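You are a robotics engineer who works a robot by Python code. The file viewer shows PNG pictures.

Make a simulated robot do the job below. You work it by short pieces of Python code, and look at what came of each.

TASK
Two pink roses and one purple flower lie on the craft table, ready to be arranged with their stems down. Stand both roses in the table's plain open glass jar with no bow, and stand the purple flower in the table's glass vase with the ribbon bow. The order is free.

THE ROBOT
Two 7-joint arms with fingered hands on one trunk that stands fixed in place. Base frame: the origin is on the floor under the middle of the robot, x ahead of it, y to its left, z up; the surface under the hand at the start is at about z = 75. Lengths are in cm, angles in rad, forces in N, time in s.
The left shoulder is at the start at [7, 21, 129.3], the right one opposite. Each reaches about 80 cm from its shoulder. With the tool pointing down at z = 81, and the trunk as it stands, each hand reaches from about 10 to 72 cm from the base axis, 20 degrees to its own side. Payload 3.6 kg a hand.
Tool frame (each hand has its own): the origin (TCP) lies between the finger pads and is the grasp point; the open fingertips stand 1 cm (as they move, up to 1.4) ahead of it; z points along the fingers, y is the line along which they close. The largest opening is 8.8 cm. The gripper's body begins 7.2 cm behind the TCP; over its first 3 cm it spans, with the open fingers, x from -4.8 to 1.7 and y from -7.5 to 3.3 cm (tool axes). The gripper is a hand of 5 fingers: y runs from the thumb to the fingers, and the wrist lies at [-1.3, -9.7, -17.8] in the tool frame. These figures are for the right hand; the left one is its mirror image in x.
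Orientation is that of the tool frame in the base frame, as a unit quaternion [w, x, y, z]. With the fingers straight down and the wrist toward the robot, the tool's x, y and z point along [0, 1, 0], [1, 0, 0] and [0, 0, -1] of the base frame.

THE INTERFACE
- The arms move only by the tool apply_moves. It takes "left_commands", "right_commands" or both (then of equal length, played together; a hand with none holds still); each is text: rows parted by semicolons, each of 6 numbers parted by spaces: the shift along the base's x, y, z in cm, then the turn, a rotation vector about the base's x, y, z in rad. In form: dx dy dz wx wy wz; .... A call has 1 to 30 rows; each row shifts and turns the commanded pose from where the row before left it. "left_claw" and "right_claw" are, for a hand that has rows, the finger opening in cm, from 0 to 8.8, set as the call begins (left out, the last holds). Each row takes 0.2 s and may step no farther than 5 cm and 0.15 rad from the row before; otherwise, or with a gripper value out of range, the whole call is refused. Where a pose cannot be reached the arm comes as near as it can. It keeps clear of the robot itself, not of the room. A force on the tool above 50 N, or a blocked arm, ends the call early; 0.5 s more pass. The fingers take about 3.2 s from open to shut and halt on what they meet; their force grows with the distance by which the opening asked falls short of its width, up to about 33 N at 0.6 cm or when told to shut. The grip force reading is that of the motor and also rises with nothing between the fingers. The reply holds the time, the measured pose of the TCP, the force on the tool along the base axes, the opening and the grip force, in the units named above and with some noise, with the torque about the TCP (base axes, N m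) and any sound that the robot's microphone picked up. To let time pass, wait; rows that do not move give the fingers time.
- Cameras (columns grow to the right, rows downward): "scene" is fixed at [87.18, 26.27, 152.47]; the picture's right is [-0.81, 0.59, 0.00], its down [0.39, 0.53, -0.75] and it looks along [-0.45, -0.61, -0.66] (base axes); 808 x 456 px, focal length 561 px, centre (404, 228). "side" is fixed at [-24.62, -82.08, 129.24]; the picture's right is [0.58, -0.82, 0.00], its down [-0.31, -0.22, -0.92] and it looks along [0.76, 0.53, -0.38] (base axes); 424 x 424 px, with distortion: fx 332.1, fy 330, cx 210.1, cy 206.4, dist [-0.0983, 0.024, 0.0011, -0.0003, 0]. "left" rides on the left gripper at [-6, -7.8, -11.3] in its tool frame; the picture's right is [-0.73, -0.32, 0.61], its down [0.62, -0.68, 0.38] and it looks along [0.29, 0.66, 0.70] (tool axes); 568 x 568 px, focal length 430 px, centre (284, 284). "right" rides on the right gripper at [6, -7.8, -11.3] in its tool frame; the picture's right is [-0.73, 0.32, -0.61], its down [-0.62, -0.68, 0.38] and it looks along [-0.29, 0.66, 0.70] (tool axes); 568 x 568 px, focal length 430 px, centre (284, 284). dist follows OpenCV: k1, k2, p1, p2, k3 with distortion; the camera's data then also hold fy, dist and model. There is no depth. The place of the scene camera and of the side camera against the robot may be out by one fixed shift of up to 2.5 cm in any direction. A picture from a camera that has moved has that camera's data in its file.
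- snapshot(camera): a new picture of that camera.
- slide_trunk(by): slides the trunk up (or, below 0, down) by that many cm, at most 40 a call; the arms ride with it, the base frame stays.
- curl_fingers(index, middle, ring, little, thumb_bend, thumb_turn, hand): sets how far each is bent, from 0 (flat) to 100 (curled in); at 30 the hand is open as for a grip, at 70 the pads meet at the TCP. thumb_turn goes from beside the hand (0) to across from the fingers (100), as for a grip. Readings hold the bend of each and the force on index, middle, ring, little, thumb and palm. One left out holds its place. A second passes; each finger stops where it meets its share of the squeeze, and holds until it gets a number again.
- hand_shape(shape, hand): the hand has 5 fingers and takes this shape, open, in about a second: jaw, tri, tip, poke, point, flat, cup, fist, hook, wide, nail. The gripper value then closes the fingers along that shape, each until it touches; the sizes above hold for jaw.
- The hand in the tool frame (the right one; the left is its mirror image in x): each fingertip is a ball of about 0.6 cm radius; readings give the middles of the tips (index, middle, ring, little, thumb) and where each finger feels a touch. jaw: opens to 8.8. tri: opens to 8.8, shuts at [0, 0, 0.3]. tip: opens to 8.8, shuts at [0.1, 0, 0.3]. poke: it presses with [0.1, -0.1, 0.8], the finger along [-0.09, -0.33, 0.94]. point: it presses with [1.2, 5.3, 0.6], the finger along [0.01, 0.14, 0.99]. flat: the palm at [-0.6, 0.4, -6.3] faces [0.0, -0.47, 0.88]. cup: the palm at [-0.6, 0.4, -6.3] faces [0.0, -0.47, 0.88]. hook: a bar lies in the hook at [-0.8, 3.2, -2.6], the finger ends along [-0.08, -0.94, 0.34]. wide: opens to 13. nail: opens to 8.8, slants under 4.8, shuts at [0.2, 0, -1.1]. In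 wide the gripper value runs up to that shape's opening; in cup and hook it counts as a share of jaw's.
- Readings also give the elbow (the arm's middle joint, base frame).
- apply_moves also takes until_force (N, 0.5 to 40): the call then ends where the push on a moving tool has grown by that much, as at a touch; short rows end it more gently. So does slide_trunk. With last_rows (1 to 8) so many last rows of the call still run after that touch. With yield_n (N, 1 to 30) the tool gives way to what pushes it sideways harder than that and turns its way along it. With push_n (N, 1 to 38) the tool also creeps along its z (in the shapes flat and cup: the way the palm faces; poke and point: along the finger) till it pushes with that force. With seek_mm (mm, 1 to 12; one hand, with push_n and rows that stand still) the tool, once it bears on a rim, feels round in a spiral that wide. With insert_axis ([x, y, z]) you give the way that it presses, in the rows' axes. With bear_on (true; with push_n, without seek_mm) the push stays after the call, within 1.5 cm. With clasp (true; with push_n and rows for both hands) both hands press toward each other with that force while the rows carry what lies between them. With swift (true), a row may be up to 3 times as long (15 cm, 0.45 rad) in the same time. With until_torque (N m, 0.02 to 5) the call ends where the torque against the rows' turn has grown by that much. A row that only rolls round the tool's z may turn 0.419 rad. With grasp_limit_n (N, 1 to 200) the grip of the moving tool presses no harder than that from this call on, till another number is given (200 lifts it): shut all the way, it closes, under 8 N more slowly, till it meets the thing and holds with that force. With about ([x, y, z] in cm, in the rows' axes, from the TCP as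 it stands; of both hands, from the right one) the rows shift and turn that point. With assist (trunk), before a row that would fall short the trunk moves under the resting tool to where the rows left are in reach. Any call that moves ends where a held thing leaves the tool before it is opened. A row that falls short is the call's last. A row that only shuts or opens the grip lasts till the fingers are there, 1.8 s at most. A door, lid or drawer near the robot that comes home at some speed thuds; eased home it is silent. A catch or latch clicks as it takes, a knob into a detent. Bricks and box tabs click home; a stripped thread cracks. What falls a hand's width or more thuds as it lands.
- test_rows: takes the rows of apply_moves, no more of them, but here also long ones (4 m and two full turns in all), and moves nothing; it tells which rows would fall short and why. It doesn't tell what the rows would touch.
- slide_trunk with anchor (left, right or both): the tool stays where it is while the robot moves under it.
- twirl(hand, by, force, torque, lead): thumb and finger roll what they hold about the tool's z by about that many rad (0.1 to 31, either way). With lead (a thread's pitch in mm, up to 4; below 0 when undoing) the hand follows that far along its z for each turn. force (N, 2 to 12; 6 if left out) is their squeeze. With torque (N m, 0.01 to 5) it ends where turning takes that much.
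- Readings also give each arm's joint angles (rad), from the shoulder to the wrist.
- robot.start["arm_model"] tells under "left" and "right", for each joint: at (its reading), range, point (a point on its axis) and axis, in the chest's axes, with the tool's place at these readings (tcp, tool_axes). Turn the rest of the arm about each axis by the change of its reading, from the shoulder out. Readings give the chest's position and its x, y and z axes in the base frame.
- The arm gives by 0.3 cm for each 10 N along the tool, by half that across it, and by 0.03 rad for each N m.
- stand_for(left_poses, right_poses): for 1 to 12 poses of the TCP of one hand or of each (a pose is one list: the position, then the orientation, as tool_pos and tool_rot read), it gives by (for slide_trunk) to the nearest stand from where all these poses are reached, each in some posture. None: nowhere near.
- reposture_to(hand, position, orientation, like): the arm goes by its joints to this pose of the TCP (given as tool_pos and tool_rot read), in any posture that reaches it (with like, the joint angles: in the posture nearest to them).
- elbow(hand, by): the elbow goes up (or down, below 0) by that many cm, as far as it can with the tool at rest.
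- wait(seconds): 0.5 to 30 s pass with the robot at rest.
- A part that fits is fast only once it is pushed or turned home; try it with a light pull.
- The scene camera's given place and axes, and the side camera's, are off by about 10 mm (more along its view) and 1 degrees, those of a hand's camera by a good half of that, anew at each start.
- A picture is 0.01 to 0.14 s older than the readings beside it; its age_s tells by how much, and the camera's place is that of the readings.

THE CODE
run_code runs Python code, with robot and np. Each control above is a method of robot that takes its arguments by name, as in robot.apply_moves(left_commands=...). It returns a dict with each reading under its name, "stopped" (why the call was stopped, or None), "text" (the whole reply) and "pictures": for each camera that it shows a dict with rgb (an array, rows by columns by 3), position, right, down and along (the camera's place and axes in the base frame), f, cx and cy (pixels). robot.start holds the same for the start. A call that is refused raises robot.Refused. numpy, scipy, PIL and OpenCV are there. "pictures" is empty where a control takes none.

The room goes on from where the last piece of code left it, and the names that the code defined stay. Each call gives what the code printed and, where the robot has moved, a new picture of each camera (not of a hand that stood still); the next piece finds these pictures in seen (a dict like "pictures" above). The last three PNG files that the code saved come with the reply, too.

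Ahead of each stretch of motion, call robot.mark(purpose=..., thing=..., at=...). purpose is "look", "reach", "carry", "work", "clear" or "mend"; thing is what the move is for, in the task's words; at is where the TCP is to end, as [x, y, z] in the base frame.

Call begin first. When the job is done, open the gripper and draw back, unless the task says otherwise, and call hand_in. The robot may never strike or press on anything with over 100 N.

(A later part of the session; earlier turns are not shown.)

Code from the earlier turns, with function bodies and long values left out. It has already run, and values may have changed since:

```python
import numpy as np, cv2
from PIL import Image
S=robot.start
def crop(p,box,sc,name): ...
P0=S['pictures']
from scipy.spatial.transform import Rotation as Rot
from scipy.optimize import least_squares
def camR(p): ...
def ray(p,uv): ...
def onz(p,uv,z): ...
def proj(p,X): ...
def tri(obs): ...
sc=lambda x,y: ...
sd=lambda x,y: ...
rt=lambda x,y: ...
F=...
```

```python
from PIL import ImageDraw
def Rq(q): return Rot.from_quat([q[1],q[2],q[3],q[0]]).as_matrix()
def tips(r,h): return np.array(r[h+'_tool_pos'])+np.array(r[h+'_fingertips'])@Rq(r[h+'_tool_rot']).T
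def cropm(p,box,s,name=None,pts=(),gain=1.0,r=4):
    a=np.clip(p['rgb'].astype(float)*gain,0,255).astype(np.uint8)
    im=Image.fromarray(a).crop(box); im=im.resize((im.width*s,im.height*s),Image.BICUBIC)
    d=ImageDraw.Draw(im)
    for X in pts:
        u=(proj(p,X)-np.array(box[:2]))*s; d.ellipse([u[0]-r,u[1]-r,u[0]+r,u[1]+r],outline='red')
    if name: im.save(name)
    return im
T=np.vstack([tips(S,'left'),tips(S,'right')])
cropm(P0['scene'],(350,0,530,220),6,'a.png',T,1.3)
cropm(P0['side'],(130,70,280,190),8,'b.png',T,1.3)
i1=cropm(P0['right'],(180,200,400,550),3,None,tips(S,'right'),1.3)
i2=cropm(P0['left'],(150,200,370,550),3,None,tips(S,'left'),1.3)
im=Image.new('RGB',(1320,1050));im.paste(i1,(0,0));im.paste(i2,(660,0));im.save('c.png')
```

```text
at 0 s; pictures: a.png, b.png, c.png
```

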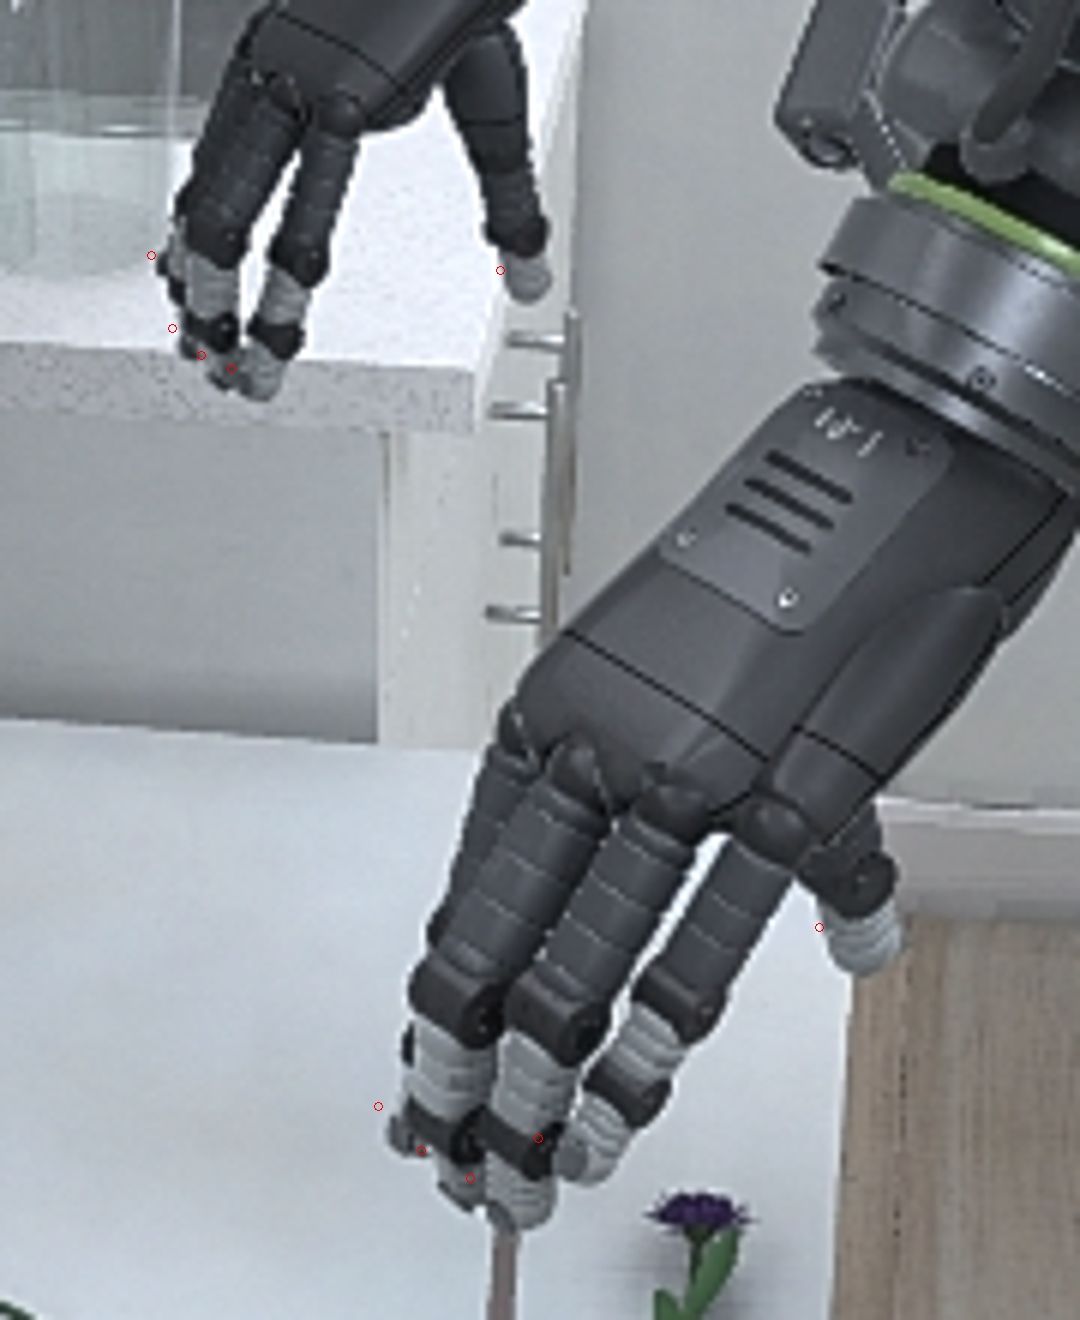

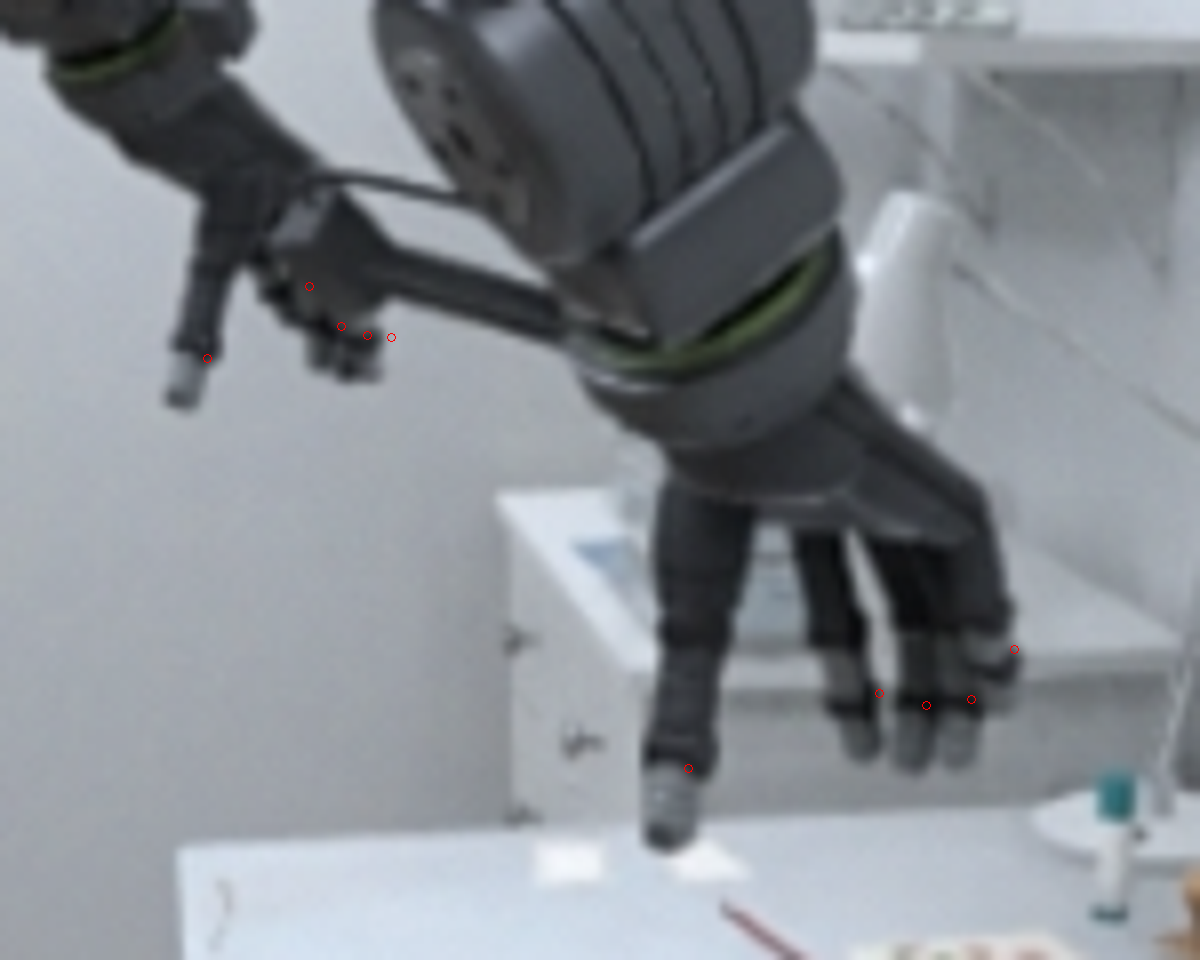

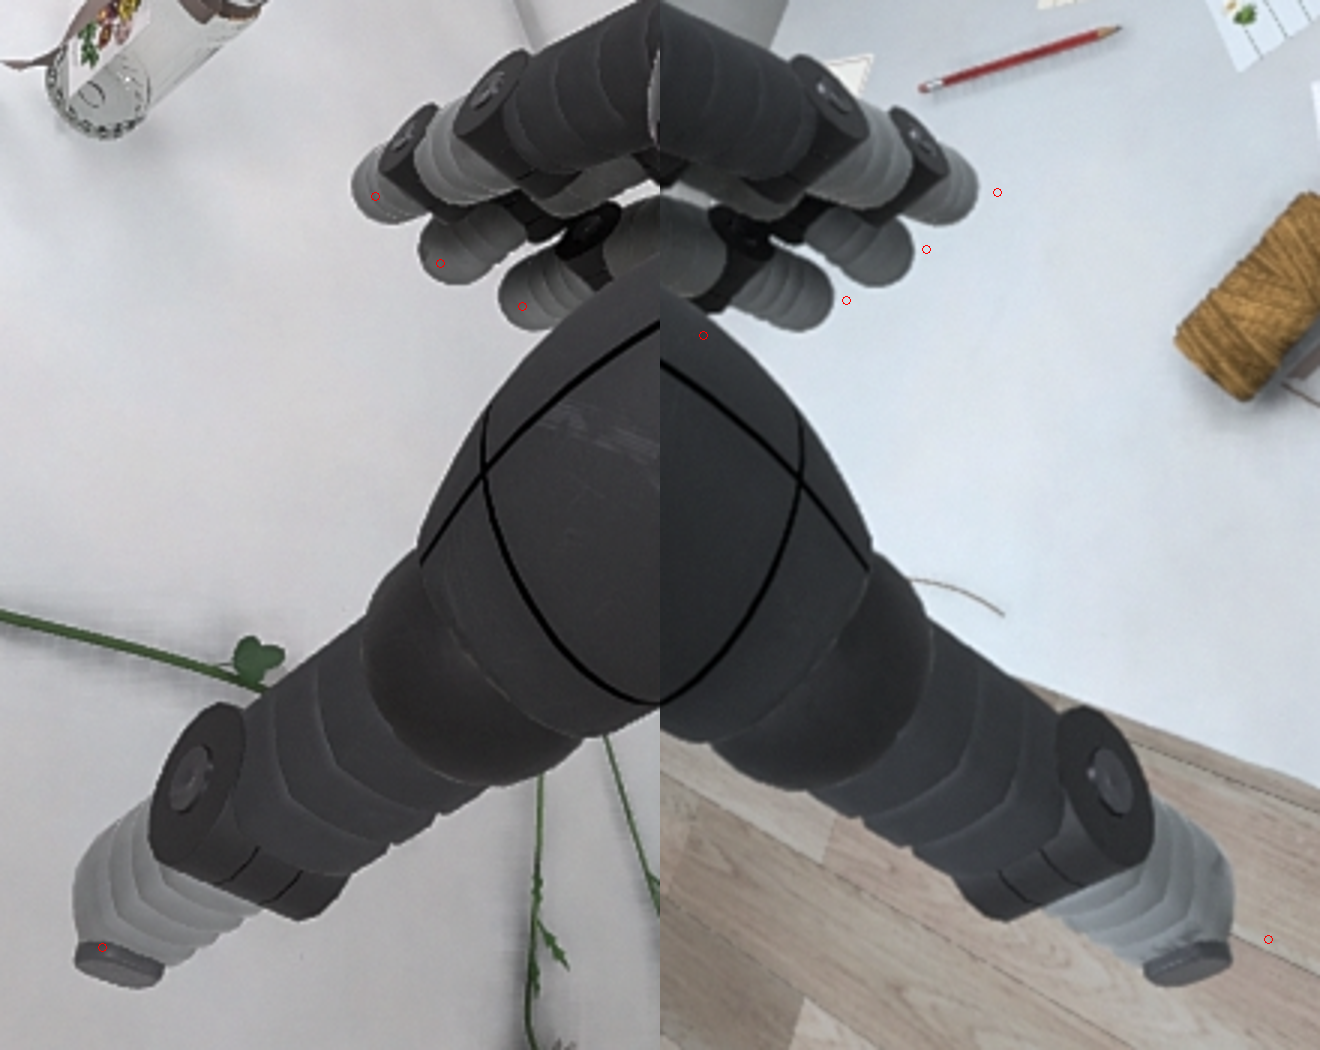

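```python
la=lambda x,y:(284+x/5,140+y/5)
lc=lambda x,y:(180+x/5,y/5)
rb=lambda x,y:(x/5,y/5)
PICS={c+'0':(c,P0[c]) for c in P0}
OBS={
'A_end':dict(scene0=sc(897,1324),side0=sd(237,341),left0=la(866,1223)),
'B_end':dict(scene0=sc(810,519),side0=sd(556,684),right0=rt(256,783)),
'spool':dict(scene0=sc(715,906),side0=sd(425,427),right0=rb(401,901)),
'jar_top':dict(scene0=sc(483,910),right0=rb(703,283),left0=la(1157,345)),
'jar_bot':dict(scene0=sc(525,1115),right0=rb(538,625),left0=la(1277,618)),
'vase_top':dict(scene0=sc(317,578),side0=sd(727,283),right0=rb(1289,925)),
'vase_bot':dict(scene0=sc(368,781),right0=rb(1051,1160)),
't_rib_end':dict(scene0=sc(541,858),side0=sd(560,451),right0=rb(739,1038)),
't_tag1':dict(scene0=sc(604,1256),side0=sd(389,339),right0=rb(326,423),left0=la(997,781)),
't_tag2':dict(scene0=sc(720,1292),side0=sd(325,339),right0=rb(122,349),left0=la(930,957)),
't_tag3':dict(scene0=sc(788,1134),side0=sd(325,379),right0=rb(103,551),left0=la(1238,1043)),
't_tag4':dict(scene0=sc(677,1102),right0=rb(318,619),left0=la(1308,849)),
't_scrap1':dict(right0=rb(260,243),left0=la(757,796),scene0=sc(582,1409)),
't_scrap2':dict(right0=rb(122,152),left0=la(667,898)),
't_card1':dict(right0=rb(798,173),left0=la(543,246)),
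't_card2':dict(right0=rb(1015,104),left0=la(402,6),side0=sd(636,200)),
't_paper':dict(right0=rb(497,225),left0=la(679,561)),
't_flow1':dict(right0=rb(865,65),left0=la(385,162)),
't_cream1':dict(left0=lc(743,673),side0=sd(641,161)),
'pencil':dict(left0=lc(283,1148),side0=sd(402,116)),
'glue':dict(left0=lc(414,497),side0=sd(647,36)),
'stamp':dict(left0=lc(706,458),side0=sd(702,106)),
'P_end':dict(scene0=sc(1156,711),side0=sd(176,601)),
'P_head':dict(scene0=sc(1186,408),side0=sd(213,829)),
'A_head':dict(scene0=sc(989,778),side0=sd(280,493)),
'B_head':dict(scene0=sc(470,313),side0=sd(1067,760)),
'B_neck':dict(scene0=sc(492,329),side0=sd(1035,756)),
'D1_end':dict(scene0=sc(223,335),side0=sd(1227,640)),
'D2_end':dict(scene0=sc(186,347),side0=sd(1308,705)),
'D3_end':dict(scene0=sc(115,313),side0=sd(1393,681)),
'D1_head':dict(scene0=sc(492,168),side0=sd(1346,993),right0=rt(727,1118)),
}
s6=lambda x,y:(350+x/6,y/6); s8=lambda x,y:(130+x/8,70+y/8); r3=lambda x,y:(180+x/3,200+y/3); l3=lambda x,y:(150+(x-660)/3,200+y/3)
nomR=np.array([[0.5,4.9,0.23],[-0.9,5,0.3],[-2.27,5.03,0],[-3.6,4.78,-1.58],[0,-5,0.11]]); nomL=nomR*[-1,1,1]
TL=np.array(S['left_tool_pos'])+nomL@Rq(S['left_tool_rot']).T; TR=np.array(S['right_tool_pos'])+nomR@Rq(S['right_tool_rot']).T
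KN=[('scene0',TR[4],s6(528,280),1),('scene0',TR[0],s6(260,378),1),('scene0',TR[1],s6(228,368),1),('scene0',TL[4],s6(862,945),1),('scene0',TL[3],s6(588,1155),1),('scene0',TL[2],s6(520,1200),1),('scene0',TL[1],s6(468,1178),1),
('side0',TR[4],s8(668,825),1),('side0',TR[0],s8(860,742),1),('side0',TR[1],s8(910,752),1),('side0',TR[2],s8(955,750),1),('side0',TL[4],s8(182,393),1),('side0',TL[0],s8(368,368),1),
('right0',TR[0],r3(386,188),3),('right0',TR[1],r3(452,250),3),('right0',TR[2],r3(533,297),3),('right0',TR[4],r3(125,920),5),
('left0',TL[0],l3(943,190),3),('left0',TL[1],l3(880,253),3),('left0',TL[2],l3(798,297),3),('left0',TL[4],l3(1183,917),5)]
CN=['scene','side','left','right']
def corr(p,d):
    q=dict(p); R=camR(p); u,_,vt=np.linalg.svd(R); R=u@vt
    q['position']=np.array(p['position'])+R@d[:3]; R2=R@Rot.from_rotvec(d[3:]).as_matrix()
    q['right'],q['down'],q['along']=R2.T; return q
CAL={c:np.zeros(6) for c in CN}; ZT=[75,1.0]
def BA(verbose=True):
    global PT,ztab
    names=list(OBS)
    X0=[tri([(corr(PICS[k][1],CAL[PICS[k][0]]),uv) for k,uv in OBS[n].items()])[0] for n in names]
    def res(x,det=False):
        cal={c:x[6*i:6*i+6] for i,c in enumerate(CN)}; zt=x[24]; X=x[25:].reshape(-1,3)
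        cp={k:corr(p,cal[c]) for k,(c,p) in PICS.items()}; r=[];D={}
        for n,Y in zip(names,X):
            for k,uv in OBS[n].items():
                e=proj(cp[k],Y)-uv; r+=list(e/(1.5 if 'head' in n else 0.7)); D.setdefault(n,{})[k]=round(float(np.linalg.norm(e)),1)
            if n.startswith('t_'): r.append((Y[2]-zt)/0.08)
        for k,Y,uv,s in KN:
            e=proj(cp[k],Y)-uv; r+=list(e/s); D.setdefault('KN',[]).append(round(float(np.linalg.norm(e)),1))
        for c in CN:
            sp,sr=(1.6,0.015) if c in('scene','side') else (0.45,0.008)
            r+=list(cal[c][:3]/sp)+list(cal[c][3:]/sr)
        r.append((zt-ZT[0])/ZT[1])
        return D if det else np.array(r)
    x0=np.concatenate([np.concatenate([CAL[c] for c in CN]),[ZT[0]],np.ravel(X0)])
    s=least_squares(res,x0,loss='soft_l1'); x=s.x
    for i,c in enumerate(CN): CAL[c]=x[6*i:6*i+6]
    ztab=x[24]; PT=dict(zip(names,x[25:].reshape(-1,3))); D=res(x,True)
    if verbose:
        for c in CN: print(c,CAL[c][:3],np.degrees(CAL[c][3:]))
        print('ztab',ztab,D['KN'])
        for n in names: print(n,PT[n],D[n])
BA()
def C(k): return corr(PICS[k][1],CAL[PICS[k][0]])
```

```text
scene [-0.6  -0.68 -0.28] [-0.29 -0.25  0.42]
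side [ 0.14 -1.27  1.08] [0.18 0.31 0.16]
left [ 0.64 -0.04 -0.4 ] [-0.21  0.32 -0.1 ]
right [-0.08  0.08 -0.51] [-0.03 -0.35  0.26]
ztab 75.20508040339729 [0.4, 0.4, 0.6, 0.5, 0.8, 0.1, 0.9, 0.2, 0.2, 0.2, 0.1, 0.1, 0.2, 1.5, 0.1, 0.9, 3.3, 0.7, 1.2, 0.9, 2.2]
A_end [63.82 -9.98 75.26] {'scene0': 0.2, 'side0': 0.4, 'left0': 0.1}
B_end [ 41.12 -49.53  75.27] {'scene0': 0.6, 'side0': 0.1, 'right0': 0.3}
spool [ 59.12 -29.88  76.36] {'scene0': 0.2, 'side0': 0.1, 'right0': 0.1}
jar_top [ 70.41 -26.34  88.07] {'scene0': 0.3, 'right0': 0.4, 'left0': 0.4}
jar_bot [ 70.49 -26.31  75.15] {'scene0': 0.3, 'right0': 0.4, 'left0': 0.7}
vase_top [ 67.58 -46.6   87.99] {'scene0': 0.3, 'side0': 0.1, 'right0': 0.3}
vase_bot [ 67.64 -46.64  75.08] {'scene0': 0.4, 'right0': 0.3}
t_rib_end [ 63.49 -37.77  75.19] {'scene0': 0.1, 'side0': 0.5, 'right0': 0.1}
t_tag1 [ 71.14 -19.01  75.18] {'scene0': 0.3, 'side0': 0.3, 'right0': 0.2, 'left0': 0.1}
t_tag2 [ 68.37 -15.05  75.19] {'scene0': 0.1, 'side0': 0.2, 'right0': 0.2, 'left0': 0.1}
t_tag3 [ 62.61 -19.1   75.26] {'scene0': 0.5, 'side0': 0.2, 'right0': 0.4, 'left0': 0.1}
t_tag4 [ 65.37 -23.08  75.25] {'scene0': 0.4, 'right0': 0.4, 'left0': 0.1}
t_scrap1 [ 74.83 -14.17  75.17] {'right0': 0.2, 'left0': 0.1, 'scene0': 0.3}
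t_scrap2 [ 73.91 -10.64  75.2 ] {'right0': 0.2, 'left0': 0.2}
t_card1 [ 95.33 -19.64  75.2 ] {'right0': 0.1, 'left0': 0.1}
t_card2 [108.89 -21.54  75.22] {'right0': 0.4, 'left0': 0.4, 'side0': 0.7}
t_paper [ 82.35 -16.58  75.19] {'right0': 0.4, 'left0': 0.2}
t_flow1 [103.34 -17.63  75.2 ] {'right0': 0.1, 'left0': 0.1}
t_cream1 [117.77 -17.64  75.21] {'left0': 0.1, 'side0': 0.5}
pencil [115.26   8.86  75.74] {'left0': 0.1, 'side0': 0.2}
glue [128.26 -12.46  84.91] {'left0': 0.1, 'side0': 0.1}
stamp [121.64 -21.75  80.84] {'left0': 0.0, 'side0': 0.1}
P_end [ 35.56 -28.12  75.17] {'scene0': 0.1, 'side0': 0.2}
P_head [ 20.82 -42.96  77.08] {'scene0': 0.1, 'side0': 0.1}
A_head [ 45.67 -28.    77.28] {'scene0': 0.0, 'side0': 0.0}
B_head [ 47.67 -74.04  77.02] {'scene0': 0.6, 'side0': 0.6}
B_neck [ 47.26 -72.51  76.73] {'scene0': 0.1, 'side0': 0.1}
D1_end [ 60.33 -79.05  78.26] {'scene0': 0.1, 'side0': 0.1}
D2_end [ 61.39 -83.58  75.2 ] {'scene0': 0.0, 'side0': 0.0}
D3_end [ 63.87 -87.18  76.61] {'scene0': 0.0, 'side0': 0.0}
D1_head [ 39.3  -87.39  76.65] {'scene0': 0.6, 'side0': 0.2, 'right0': 0.2}
at 0 s; pictures: none, as the robot has not moved
```

```python
def avgshot(c,n=6):
    ps=[robot.snapshot(camera=c)['pictures'][c] for _ in range(n)]
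    p=dict(ps[-1]); p['rgb']=np.mean([q['rgb'].astype(float) for q in ps],0).round().astype(np.uint8)
    for k in('position','right','down','along'): p[k]=np.mean([q[k] for q in ps],0)
    return p
r=robot.snapshot(camera='scene'); print(r['text'][:200])
cs,cd=C('scene0'),C('side0')
def sheet(ims,name):
    W=sum(i.width for i in ims);H=max(i.height for i in ims);im=Image.new('RGB',(W,H));x=0
    for i in ims: im.paste(i,(x,0));x+=i.width
    im.save(name)
def line(a,b,ss): 
    d=(b-a)/np.linalg.norm(b-a); return [a+d*s for s in ss]
ss=[0,5,10,12,14,16,18,20]
LA,LB,LP=[line(PT[n+'_end'],PT[n+'_head'],ss) for n in 'ABP']
sheet([cropm(cs,(380,280,440,440),8,None,LA,1.2),cropm(cs,(440,190,490,290),12,None,LP,1.2)],'a.png')
sheet([cropm(cd,(165,270,205,345),16,None,LP,1.3),cropm(cd,(175,220,215,275),16,None,LA,1.3)],'b.png')
i1=cropm(cs,(270,160,385,240),11,None,LB,1.2);i2=cropm(cd,(245,285,365,330),11,None,LB,1.3)
im=Image.new('RGB',(1320,1375));im.paste(i1,(0,0));im.paste(i2,(0,880));im.save('c.png')
```

```text
taken
at 0 s; pictures: a.png, b.png, c.png
```

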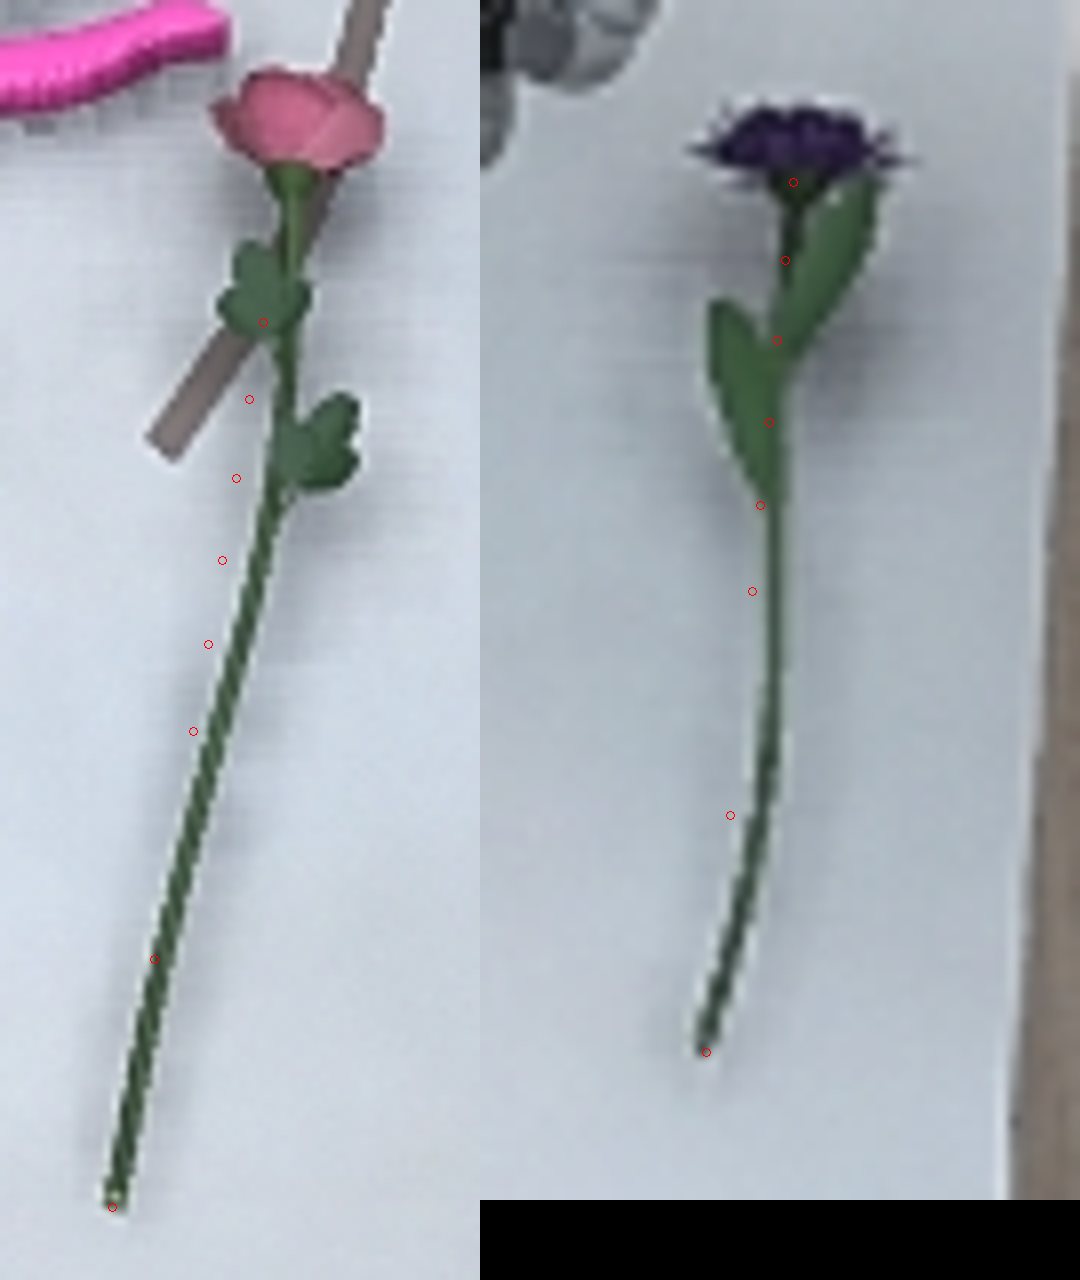

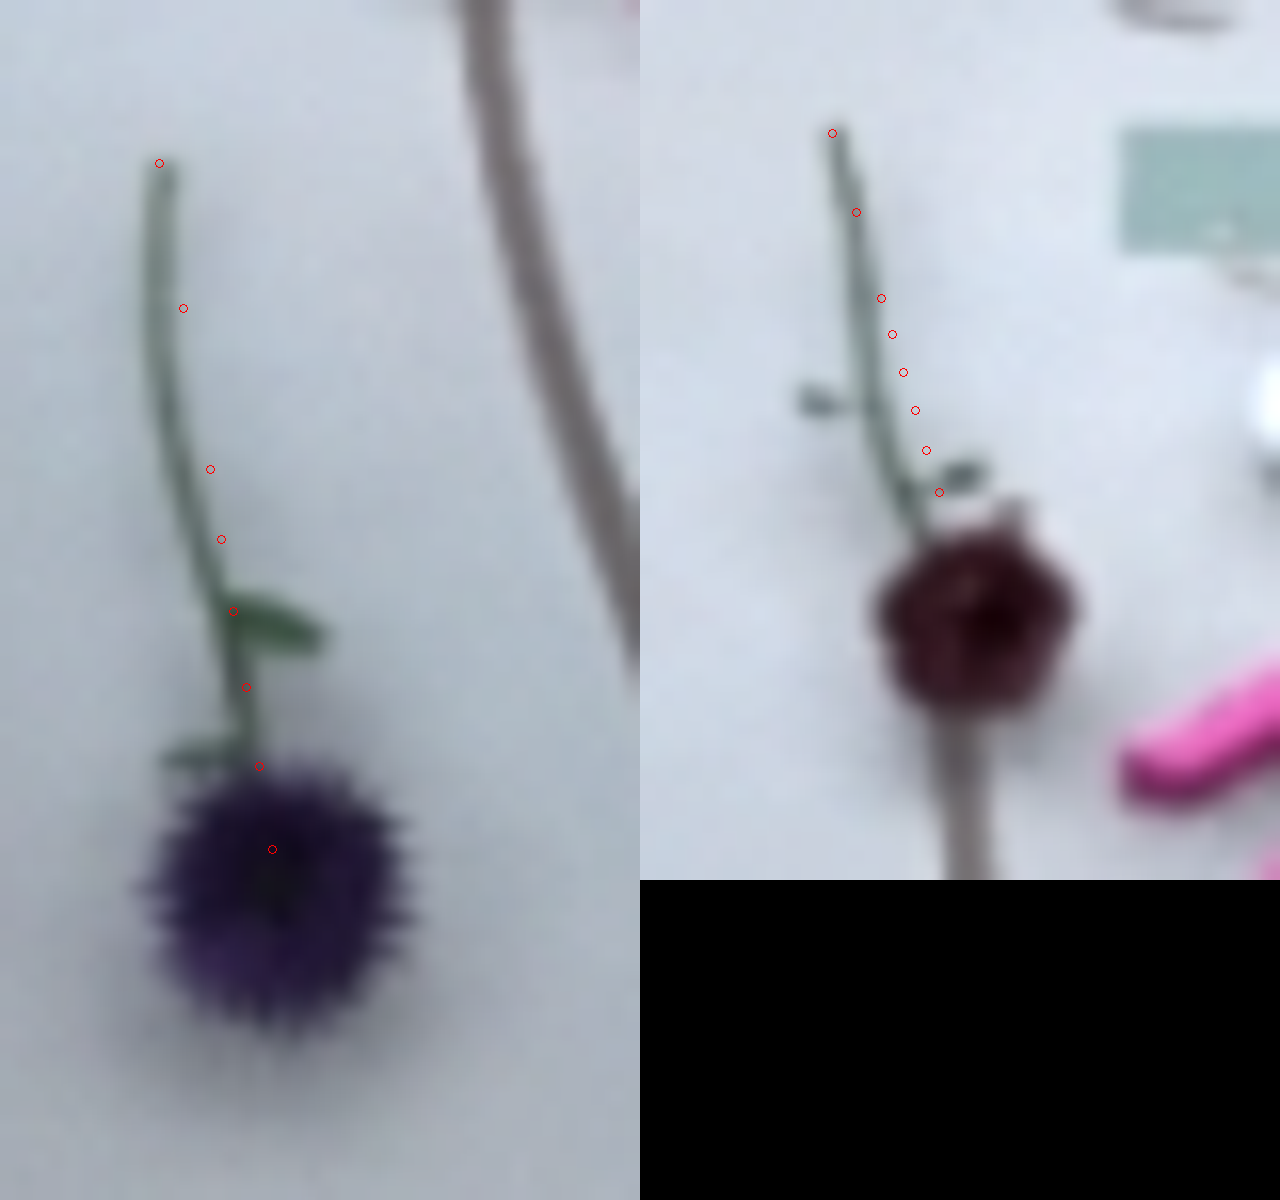

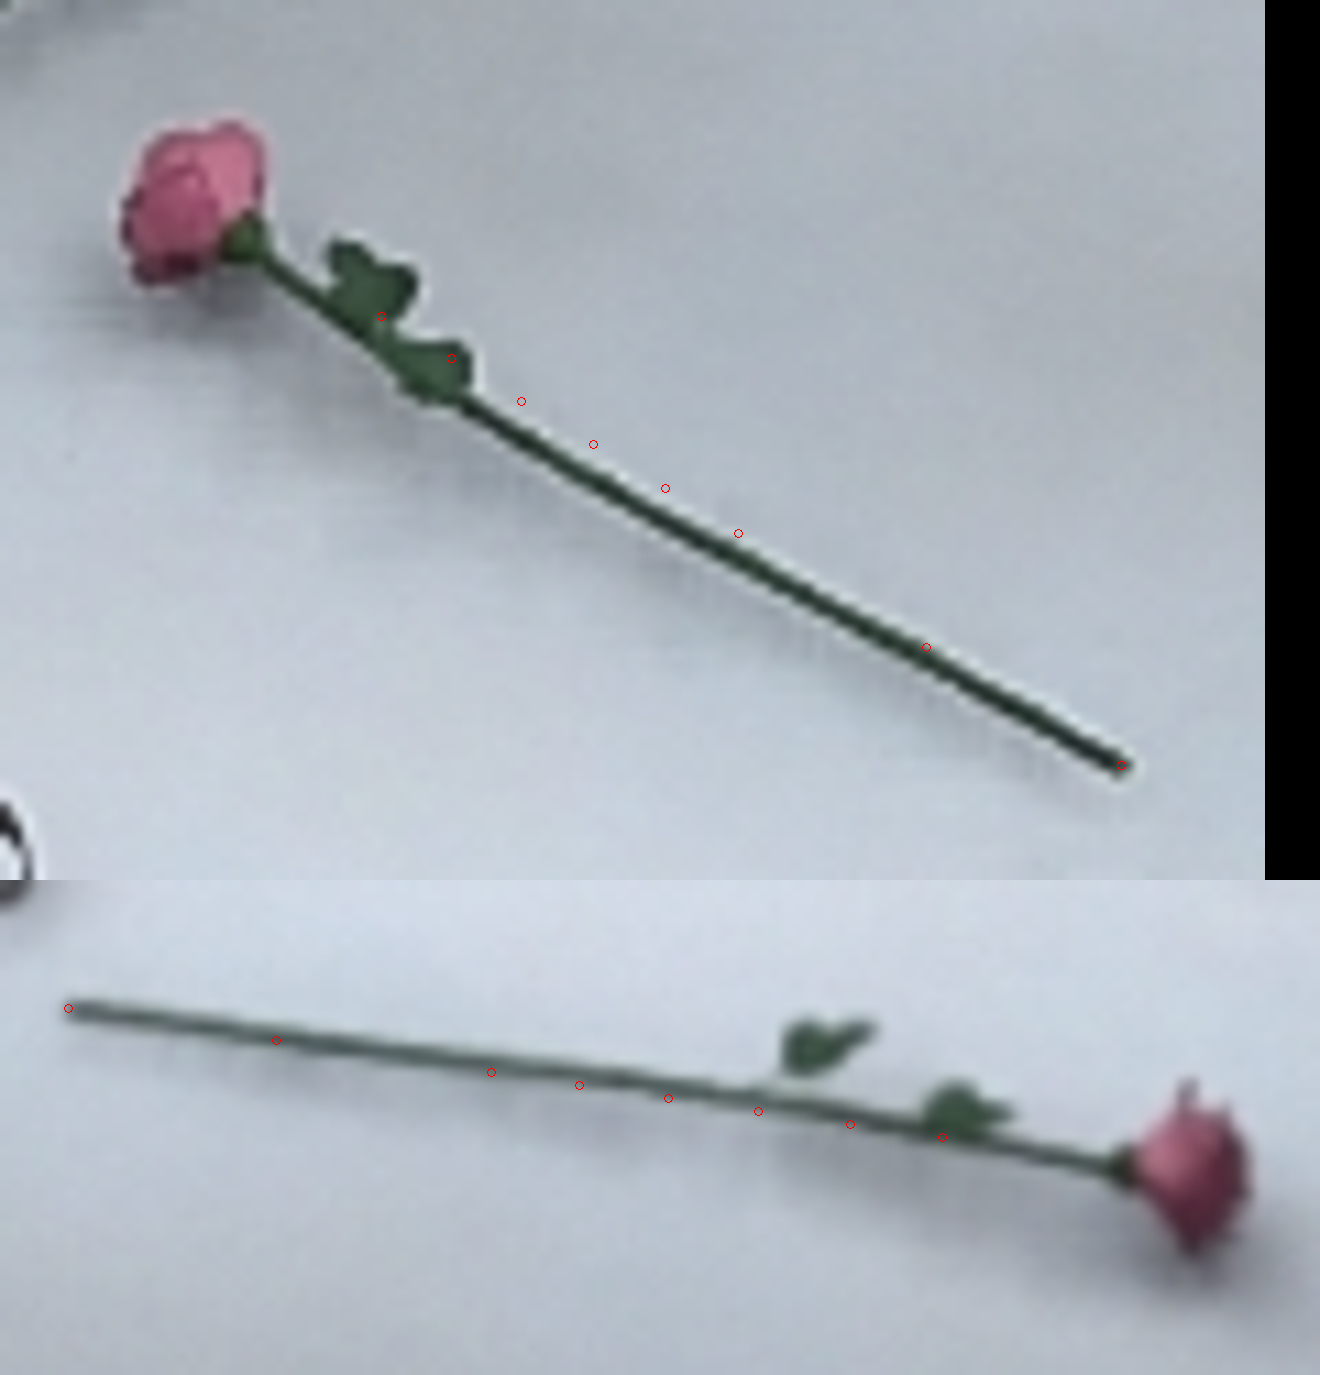

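```python
from scipy.spatial.transform import Slerp, RotationSpline
from scipy.interpolate import CubicSpline, PchipInterpolator
def unit(v): v=np.array(v,float); return v/np.linalg.norm(v)
def quat(R): q=Rot.from_matrix(R).as_quat(); return [float(q[3]),*map(float,q[:3])]
def Rxz(x,z):
    x=unit(x); z=np.array(z,float); z=unit(z-x*(x@z)); return np.array([x,np.cross(z,x),z]).T
def Rplace(a,pitch):
    a,p=np.radians(a),np.radians(pitch); h=np.array([np.cos(a),np.sin(a),0]); up=np.array([0,0,1.])
    return Rxz(-up*np.cos(p)-h*np.sin(p),h)
def pose(r,h='right'): return np.array(r[h+'_tool_pos'],float),Rq(r[h+'_tool_rot'])
def torows(ps):
    return '; '.join(' '.join('%.4f'%v for v in [*(b[0]-a[0]),*Rot.from_matrix(b[1]@a[1].T).as_rotvec()]) for a,b in zip(ps[:-1],ps[1:]))
a12,a14,a16=[onz(cs,(380+x/8,280+y/8),z) for x,y,z in[(240,650,76.2),(262,562,76.35),(277,480,76.5)]]
p10,p12,p14=[onz(cs,(440+(x-480)/12,190+y/12),z) for x,y,z in[(775,592,76.05),(773,505,76.25),(773,422,76.4)]]
b12,b14,b16=[tri([(cs,(270+x/11,160+y/11)),(cd,(245+u/11,285+(v-880)/11))]) for x,y,u,v in[(648,510,582,1076),(574,470,671,1086),(502,425,762,1100)]]
print(a12,a14,a16,p10,p12,p14,b12,b14,b16)
b12,b14,b16=b12[0],b14[0],b16[0]
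dn=[0,0,-1]
gA=(a14,Rxz(a12-a16,dn)); gP=(p12,Rxz(p10-p14,dn)); gB=(b14,Rxz(b12-b16,dn))
JAR=np.array([70.43,-26.33,88.05]); VASE=np.array([67.6,-46.6,88.0]); UP=np.array([0,0,1.])
for n,g in [('A',gA),('P',gP),('B',gB)]+[('jar%d'%a,(JAR+[1,0,2.5],Rplace(a,15))) for a in(-45,-30,-15,0,15)]+[('vase%d'%a,(VASE+[1,0,2.5],Rplace(a,15))) for a in(-60,-45,-30,-15)]:
    r=robot.stand_for(right_poses=[[*map(float,g[0]),*quat(g[1])]]); print(n,r['text'])
cur=pose(S)
seq=[cur,(gA[0]+UP*7,gA[1]),gA,(gA[0]+UP*8,gA[1]),(JAR+[3,0,17],Rplace(-25,15)),(JAR+[1,0,2.5],Rplace(-25,15)),(JAR+[-10,0,5],Rplace(-25,15)),(gP[0]+UP*7,gP[1]),gP,(gP[0]+UP*7,gP[1]),(VASE+[3,-2,15],Rplace(-45,15)),(VASE+[1,0,2.5],Rplace(-45,15))]
print(robot.test_rows(right_commands=torows(seq))['text'])
```

```text
[ 54.88 -17.92  76.2 ] [ 53.27 -19.3   76.35] [ 51.82 -20.7   76.5 ] [ 28.21 -34.97  76.05] [ 26.94 -36.5   76.25] [ 25.64 -38.02  76.4 ] (array([ 44.74, -60.95,  75.92]), [0.02, 0.02]) (array([ 45.35, -62.83,  76.04]), [0.05, 0.05]) (array([ 45.85, -64.8 ,  76.18]), [0.05, 0.05])
A by: -10.0
P by: 0.0
B by: -30.0
jar-45 by: -20.0
jar-30 by: -20.0
jar-15 by: -20.0
jar0 by: -30.0
jar15 by: -30.0
vase-60 by: -30.0
vase-45 by: -30.0
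vase-30 by: -30.0
vase-15 by: -30.0
every row is in reach
right fingertips at the last pose, as now bent (base frame): [[72.0, -43.0, 90.1], [72.4, -43.3, 91.4], [72.4, -43.4, 92.8], [71.4, -42.6, 94.5], [65.0, -50.1, 90.6]]
at 0 s; pictures: scene, side
```

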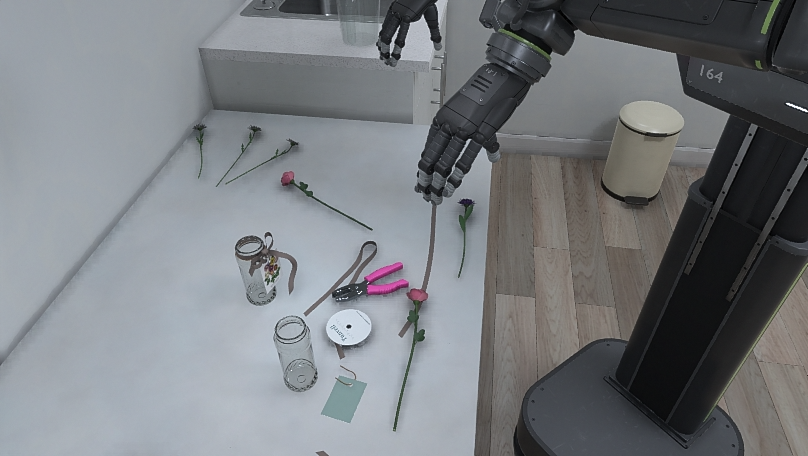

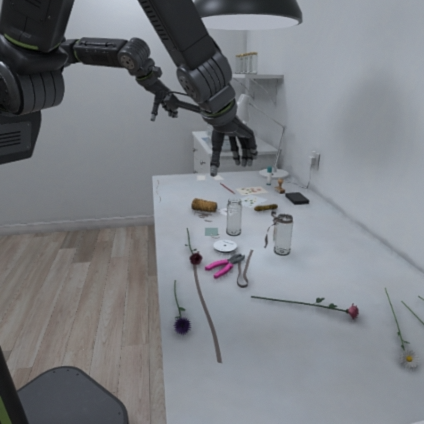

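```python
AM=S['arm_model']; CH=np.array(S['chest position']); CA=np.array(S['chest axes']).T
def fk(h,q,dz=0):
    m=AM[h];R=np.eye(3);t=np.zeros(3);pts=[]
    for i in range(7):
        p=np.array(m['point'][i]);pts.append(R@p+t)
        Ri=Rot.from_rotvec(unit(m['axis'][i])*(q[i]-m['at'][i])).as_matrix()
        t=t+R@(p-Ri@p);R=R@Ri
    o=CH+[0,0,dz]
    return o+CA@(R@np.array(m['tcp'])+t),CA@R@np.array(m['tool_axes']).T,o+np.array(pts)@CA.T
def ik(h,g,q0,dz=0):
    rg=np.array(AM[h]['range']);mid=rg.mean(1);hw=(rg[:,1]-rg[:,0])/2
    def f(q):
        p,R,_=fk(h,q,dz)
        return np.r_[p-g[0],30*Rot.from_matrix(R@g[1].T).as_rotvec(),0.05*(q-q0),0.1*((q-mid)/hw)**3]
    s=least_squares(f,np.clip(q0,rg[:,0]+1e-3,rg[:,1]-1e-3),bounds=(rg[:,0],rg[:,1]));return s.x,np.linalg.norm(s.fun[:6])
print(fk('right',S['right_joint angles'])[0],fk('left',S['left_joint angles'])[0])
tg=[('A',gA),('jarhi',(JAR+[3,0,17],Rplace(-25,15))),('jar',(JAR+[2,0,2.5],Rplace(-25,15))),('P',gP),('vasehi',(VASE+[3,-2,15],Rplace(-45,15))),('vase',(VASE+[1.5,-1.5,2.5],Rplace(-45,15))),('B',gB)]
for dz in(0,-10,-15,-20):
    q=np.array(S['right_joint angles'])
    for n,g in tg:
        q,e=ik('right',g,q,dz);pts=fk('right',q,dz)[2];print(dz,n,round(e,2),q,'elbow',pts[3],'wrist',pts[5],round(np.linalg.norm(pts[5]-pts[1]),1))
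```

```text
[ 31.51 -47.11 112.37] [ 53.11 -10.57 117.67]
0 A 0.0 [ 0.8   0.37 -1.48  1.12  0.32 -1.32  1.91] elbow [ 28.44 -29.58 108.83] wrist [ 46.78 -12.11  94.17] 53.8
0 jarhi 0.0 [ 1.29  0.77 -1.72  1.31 -0.54 -0.38  0.69] elbow [ 30.01 -40.28 122.12] wrist [ 54.07 -27.99 110.86] 51.0
0 jar 0.0 [ 0.99  0.53 -1.67  0.84 -1.35 -0.44  1.43] elbow [ 30.22 -33.98 113.66] wrist [ 53.07 -27.99  96.37] 57.0
0 P 0.0 [ 0.12  1.16 -1.3   1.95 -0.15 -1.22  2.13] elbow [  9.57 -48.1  114.71] wrist [ 19.74 -30.02  94.07] 38.5
0 vasehi 0.0 [ 1.11  0.96 -1.51  1.09 -0.71 -0.32  0.86] elbow [ 25.03 -44.48 120.52] wrist [ 51.84 -43.54 108.81] 54.2
0 vase 0.0 [ 0.93  0.69 -1.59  0.62 -1.41 -0.45  1.65] elbow [ 27.41 -38.28 113.88] wrist [ 50.34 -43.04  96.32] 58.7
0 B 3.37 [ 0.63  0.85 -1.17  0.19 -0.45  0.74  1.4 ] elbow [ 21.09 -42.33 111.98] wrist [ 34.48 -62.53  95.56] 60.1
-10 A 13.17 [-1.15  2.57  0.46  1.96  0.97 -0.92  2.42] elbow [ 32.22 -36.7  127.62] wrist [ 42.15 -21.74 104.51] 38.1
-10 jarhi 0.0 [-1.15  2.54  0.56  1.47 -0.48 -0.52  1.29] elbow [ 31.91 -37.18 127.64] wrist [ 54.07 -27.99 110.87] 48.3
-10 jar 8.62 [-1.15  2.57  0.31  1.62 -0.63 -0.69  1.52] elbow [ 32.09 -37.03 127.39] wrist [ 49.04 -30.36 104.48] 45.5
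-10 P 3.47 [-1.15  1.72  0.    2.36  0.01 -1.19  2.29] elbow [ 12.29 -51.41 118.42] wrist [ 19.   -33.01  96.67] 28.2
-10 vasehi 0.0 [-1.13  2.36  0.31  1.3  -0.55 -0.52  1.5 ] elbow [ 28.49 -41.98 126.4 ] wrist [ 51.84 -43.54 108.82] 51.2
-10 vase 6.5 [-1.15  2.53 -0.    1.45 -0.52 -0.77  1.76] elbow [ 31.07 -38.81 126.78] wrist [ 47.41 -42.47 102.78] 48.6
-10 B 6.54 [-1.15  1.92  0.    1.22  0.65  0.39  1.03] elbow [ 17.91 -49.84 120.93] wrist [ 32.65 -61.75  98.62] 52.3
-15 A 0.0 [ 1.48  0.5  -2.11  1.62  0.89 -1.4   2.2 ] elbow [ 34.92 -33.49 110.27] wrist [ 46.78 -12.11  94.17] 45.5
-15 jarhi 0.0 [ 1.83  0.82 -2.07  1.5   0.03 -0.38  0.43] elbow [ 29.43 -41.72 118.7 ] wrist [ 54.07 -27.99 110.86] 47.7
-15 jar 0.0 [ 1.23  0.81 -1.62  1.38 -0.45 -0.39  0.54] elbow [ 28.94 -41.21 106.37] wrist [ 53.07 -27.99  96.36] 49.9
-15 P 0.0 [ 0.63  1.53 -1.64  2.46  0.08 -1.39  2.08] elbow [  9.27 -51.6  110.84] wrist [ 19.74 -30.02  94.07] 25.5
-15 vasehi 0.0 [ 1.63  1.1  -1.84  1.34  0.13 -0.34  0.18] elbow [ 23.35 -47.18 114.48] wrist [ 51.84 -43.53 108.81] 50.4
-15 vase 0.0 [ 1.07  1.05 -1.41  1.26 -0.46 -0.35  0.56] elbow [ 22.96 -46.16 106.18] wrist [ 50.34 -43.04  96.31] 51.8
-15 B 0.0 [ 0.97  1.31 -1.58  0.84 -0.53  0.66  1.78] elbow [ 15.87 -49.92 108.09] wrist [ 36.07 -65.62  93.86] 57.0
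-20 A 6.61 [-1.15  2.57  0.65  1.94  1.1  -1.13  2.29] elbow [ 32.34 -36.31 117.99] wrist [ 43.93 -17.8   98.51] 38.6
-20 jarhi 0.0 [-0.97  2.48  0.64  1.51 -0.13 -0.34  0.92] elbow [ 29.05 -38.66 121.69] wrist [ 54.07 -27.99 110.86] 47.6
-20 jar 1.66 [-1.15  2.57  0.44  1.53 -0.55 -0.62  1.41] elbow [ 32.21 -36.74 117.59] wrist [ 52.1  -28.58  97.74] 47.1
-20 P 2.26 [-1.03  1.33  0.27  2.51  0.21 -1.41  1.73] elbow [  2.9  -51.06 103.52] wrist [ 21.33 -31.05  92.7 ] 24.1
-20 vasehi 0.0 [-0.89  2.28  0.39  1.36 -0.24 -0.32  1.07] elbow [ 24.86 -43.69 120.17] wrist [ 51.84 -43.54 108.81] 50.1
-20 vase 0.0 [-1.15  2.35  0.29  1.35 -0.55 -0.61  1.5 ] elbow [ 28.47 -42.21 115.76] wrist [ 50.34 -43.04  96.32] 50.3
-20 B 0.07 [-1.15  1.99  0.01  1.    0.42  0.63  1.37] elbow [ 19.73 -49.03 111.73] wrist [ 36.03 -65.55  93.9 ] 55.3
at 0 s; pictures: none, as the robot has not moved
```

```python
from math import comb
def bez(P,t):
    n=len(P)-1; return sum(comb(n,i)*(1-t)**(n-i)*t**i*np.array(P[i],float) for i in range(n+1))
def slerp(R0,R1,t): return Rot.from_rotvec(Rot.from_matrix(R1@R0.T).as_rotvec()*t).as_matrix()@R0
def ramp(t,a,b): u=np.clip((t-a)/(b-a),0,1); return 0.5*u+0.5*(3*u*u-2*u**3)
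def sample(fn,v=3.0,w=0.12,nmin=3):
    ts=np.linspace(0,1,301); ps=[fn(t) for t in ts]
    c=np.r_[0,np.cumsum([max(np.linalg.norm(b[0]-a[0])/v,Rot.from_matrix(b[1]@a[1].T).magnitude()/w,1e-9) for a,b in zip(ps[:-1],ps[1:])])]
    n=max(nmin,int(np.ceil(c[-1]+2))); st=np.array([min(1,(i+1)/3,(n-i)/3) for i in range(n)]); st=np.r_[0,np.cumsum(st)]/st.sum()
    return [fn(t) for t in np.interp(st*c[-1],c,ts)]
def curve(p0,p1,via=(),rot=(0,1),**k):
    return sample(lambda t:(bez([p0[0],*via,p1[0]],t),slerp(p0[1],p1[1],ramp(t,*rot))),**k)
def show(r):
    print('stopped:',r['stopped'])
    print('\n'.join(l for l in r['text'].split('\n') if not l.startswith(('left_','chest axes')) or l.startswith('left_tool_pos')))
def go(ps,hold=0,**k):
    global last
    rows=torows(ps)+'; 0 0 0 0 0 0'*hold
    t=robot.test_rows(right_commands=rows)['text']
    if not t.startswith('every row is in reach') and 'assist' not in k: raise RuntimeError(t)
    last=robot.apply_moves(right_commands=rows,**k); show(last); return last
pre=(gA[0]+UP*6,gA[1])
ps=curve(pose(S),pre,via=[pre[0]+[-6,-8,9]],rot=(0,0.9)); print(len(ps),robot.test_rows(right_commands=torows(ps))['text'])
robot.mark(purpose='reach',thing='pink rose',at=[float(v) for v in gA[0]])
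last=robot.hand_shape(shape='tri',hand='right')
go(curve(pose(last),pre,via=[pre[0]+[-6,-8,9]],rot=(0,0.9)),right_claw=3.0)
```

```text
19 every row is in reach
right fingertips at the last pose, as now bent (base frame): [[56.8, -22.5, 82.2], [55.9, -23.5, 82.2], [54.8, -24.4, 82.6], [53.8, -25.1, 84.3], [49.8, -15.5, 82.3]]
stopped: None
clock: 5.7
left_tool_pos: [53.43, -10.74, 117.59]
right_tool_pos: [53.29, -19.17, 82.34]
right_tool_rot: [0.015, 0.932, 0.36, -0.034]
right_wrist_force: [0.4, 0.3, 0.7]
right_moment: [0.02, 0.01, 0.0]
right_grip_width: 2.82
right_finger_force: 0.1
right_shape: tri
right_bend: [56.0, 56.0, 95.0, 96.0, 57.0, 100.0]
right_finger forces: [0.0, 0.1, 0.1, 0.1, 0.0, 0.0]
right_fingertips: [[0.77, 2.05, 0.35], [-0.7, 2.08, 0.29], [-2.08, -0.57, -4.68], [-3.07, -0.64, -5.22], [0.01, -2.13, 0.33]]
right_joint angles: [1.255, 0.414, -2.082, 1.388, 0.752, -1.306, 2.218]
right_elbow: [34.19, -31.01, 118.69]
right joints allow a turn about the tool's z of: [1.047, -2.793]
trunk travel left (down, up): [-82.9, 11.1]
chest position: [0.37, 0.02, 129.31]
at 6 s; pictures: scene, right, side
```

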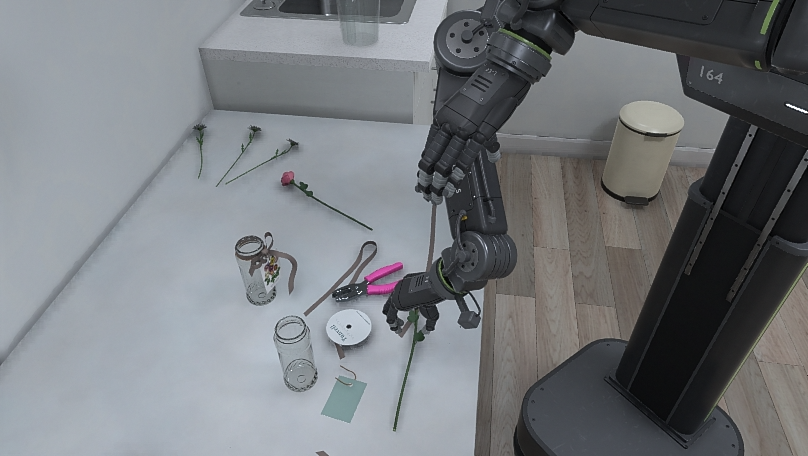

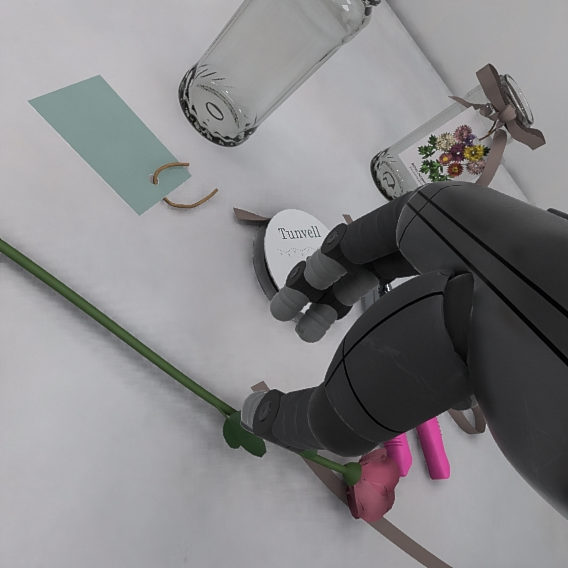

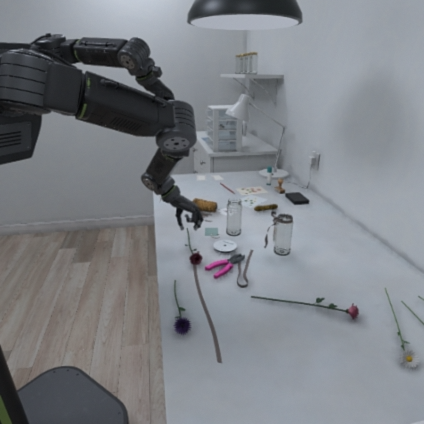

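```python
R1=last
for c in('right','scene','side'): PICS[c+'1']=(c,seen[c])
cr=C('right1')
pts=[PT[k] for k in('t_tag1','t_tag2','t_tag3','t_tag4','jar_bot','vase_bot','A_head')]+[a12,a14,a16]+list(tips(last,'right'))
cropm(cr,(0,40,300,260),5,'a.png',pts,1.2)
cropm(cr,(120,260,420,540),5,'b.png',pts,1.2)
sheet([cropm(C('scene1'),(375,280,450,360),9,None,tips(last,'right'),1.4),cropm(C('side1'),(165,195,215,250),13,None,tips(last,'right'),1.4)],'c.png')
```

```text
at 6 s; pictures: a.png, b.png, c.png
```

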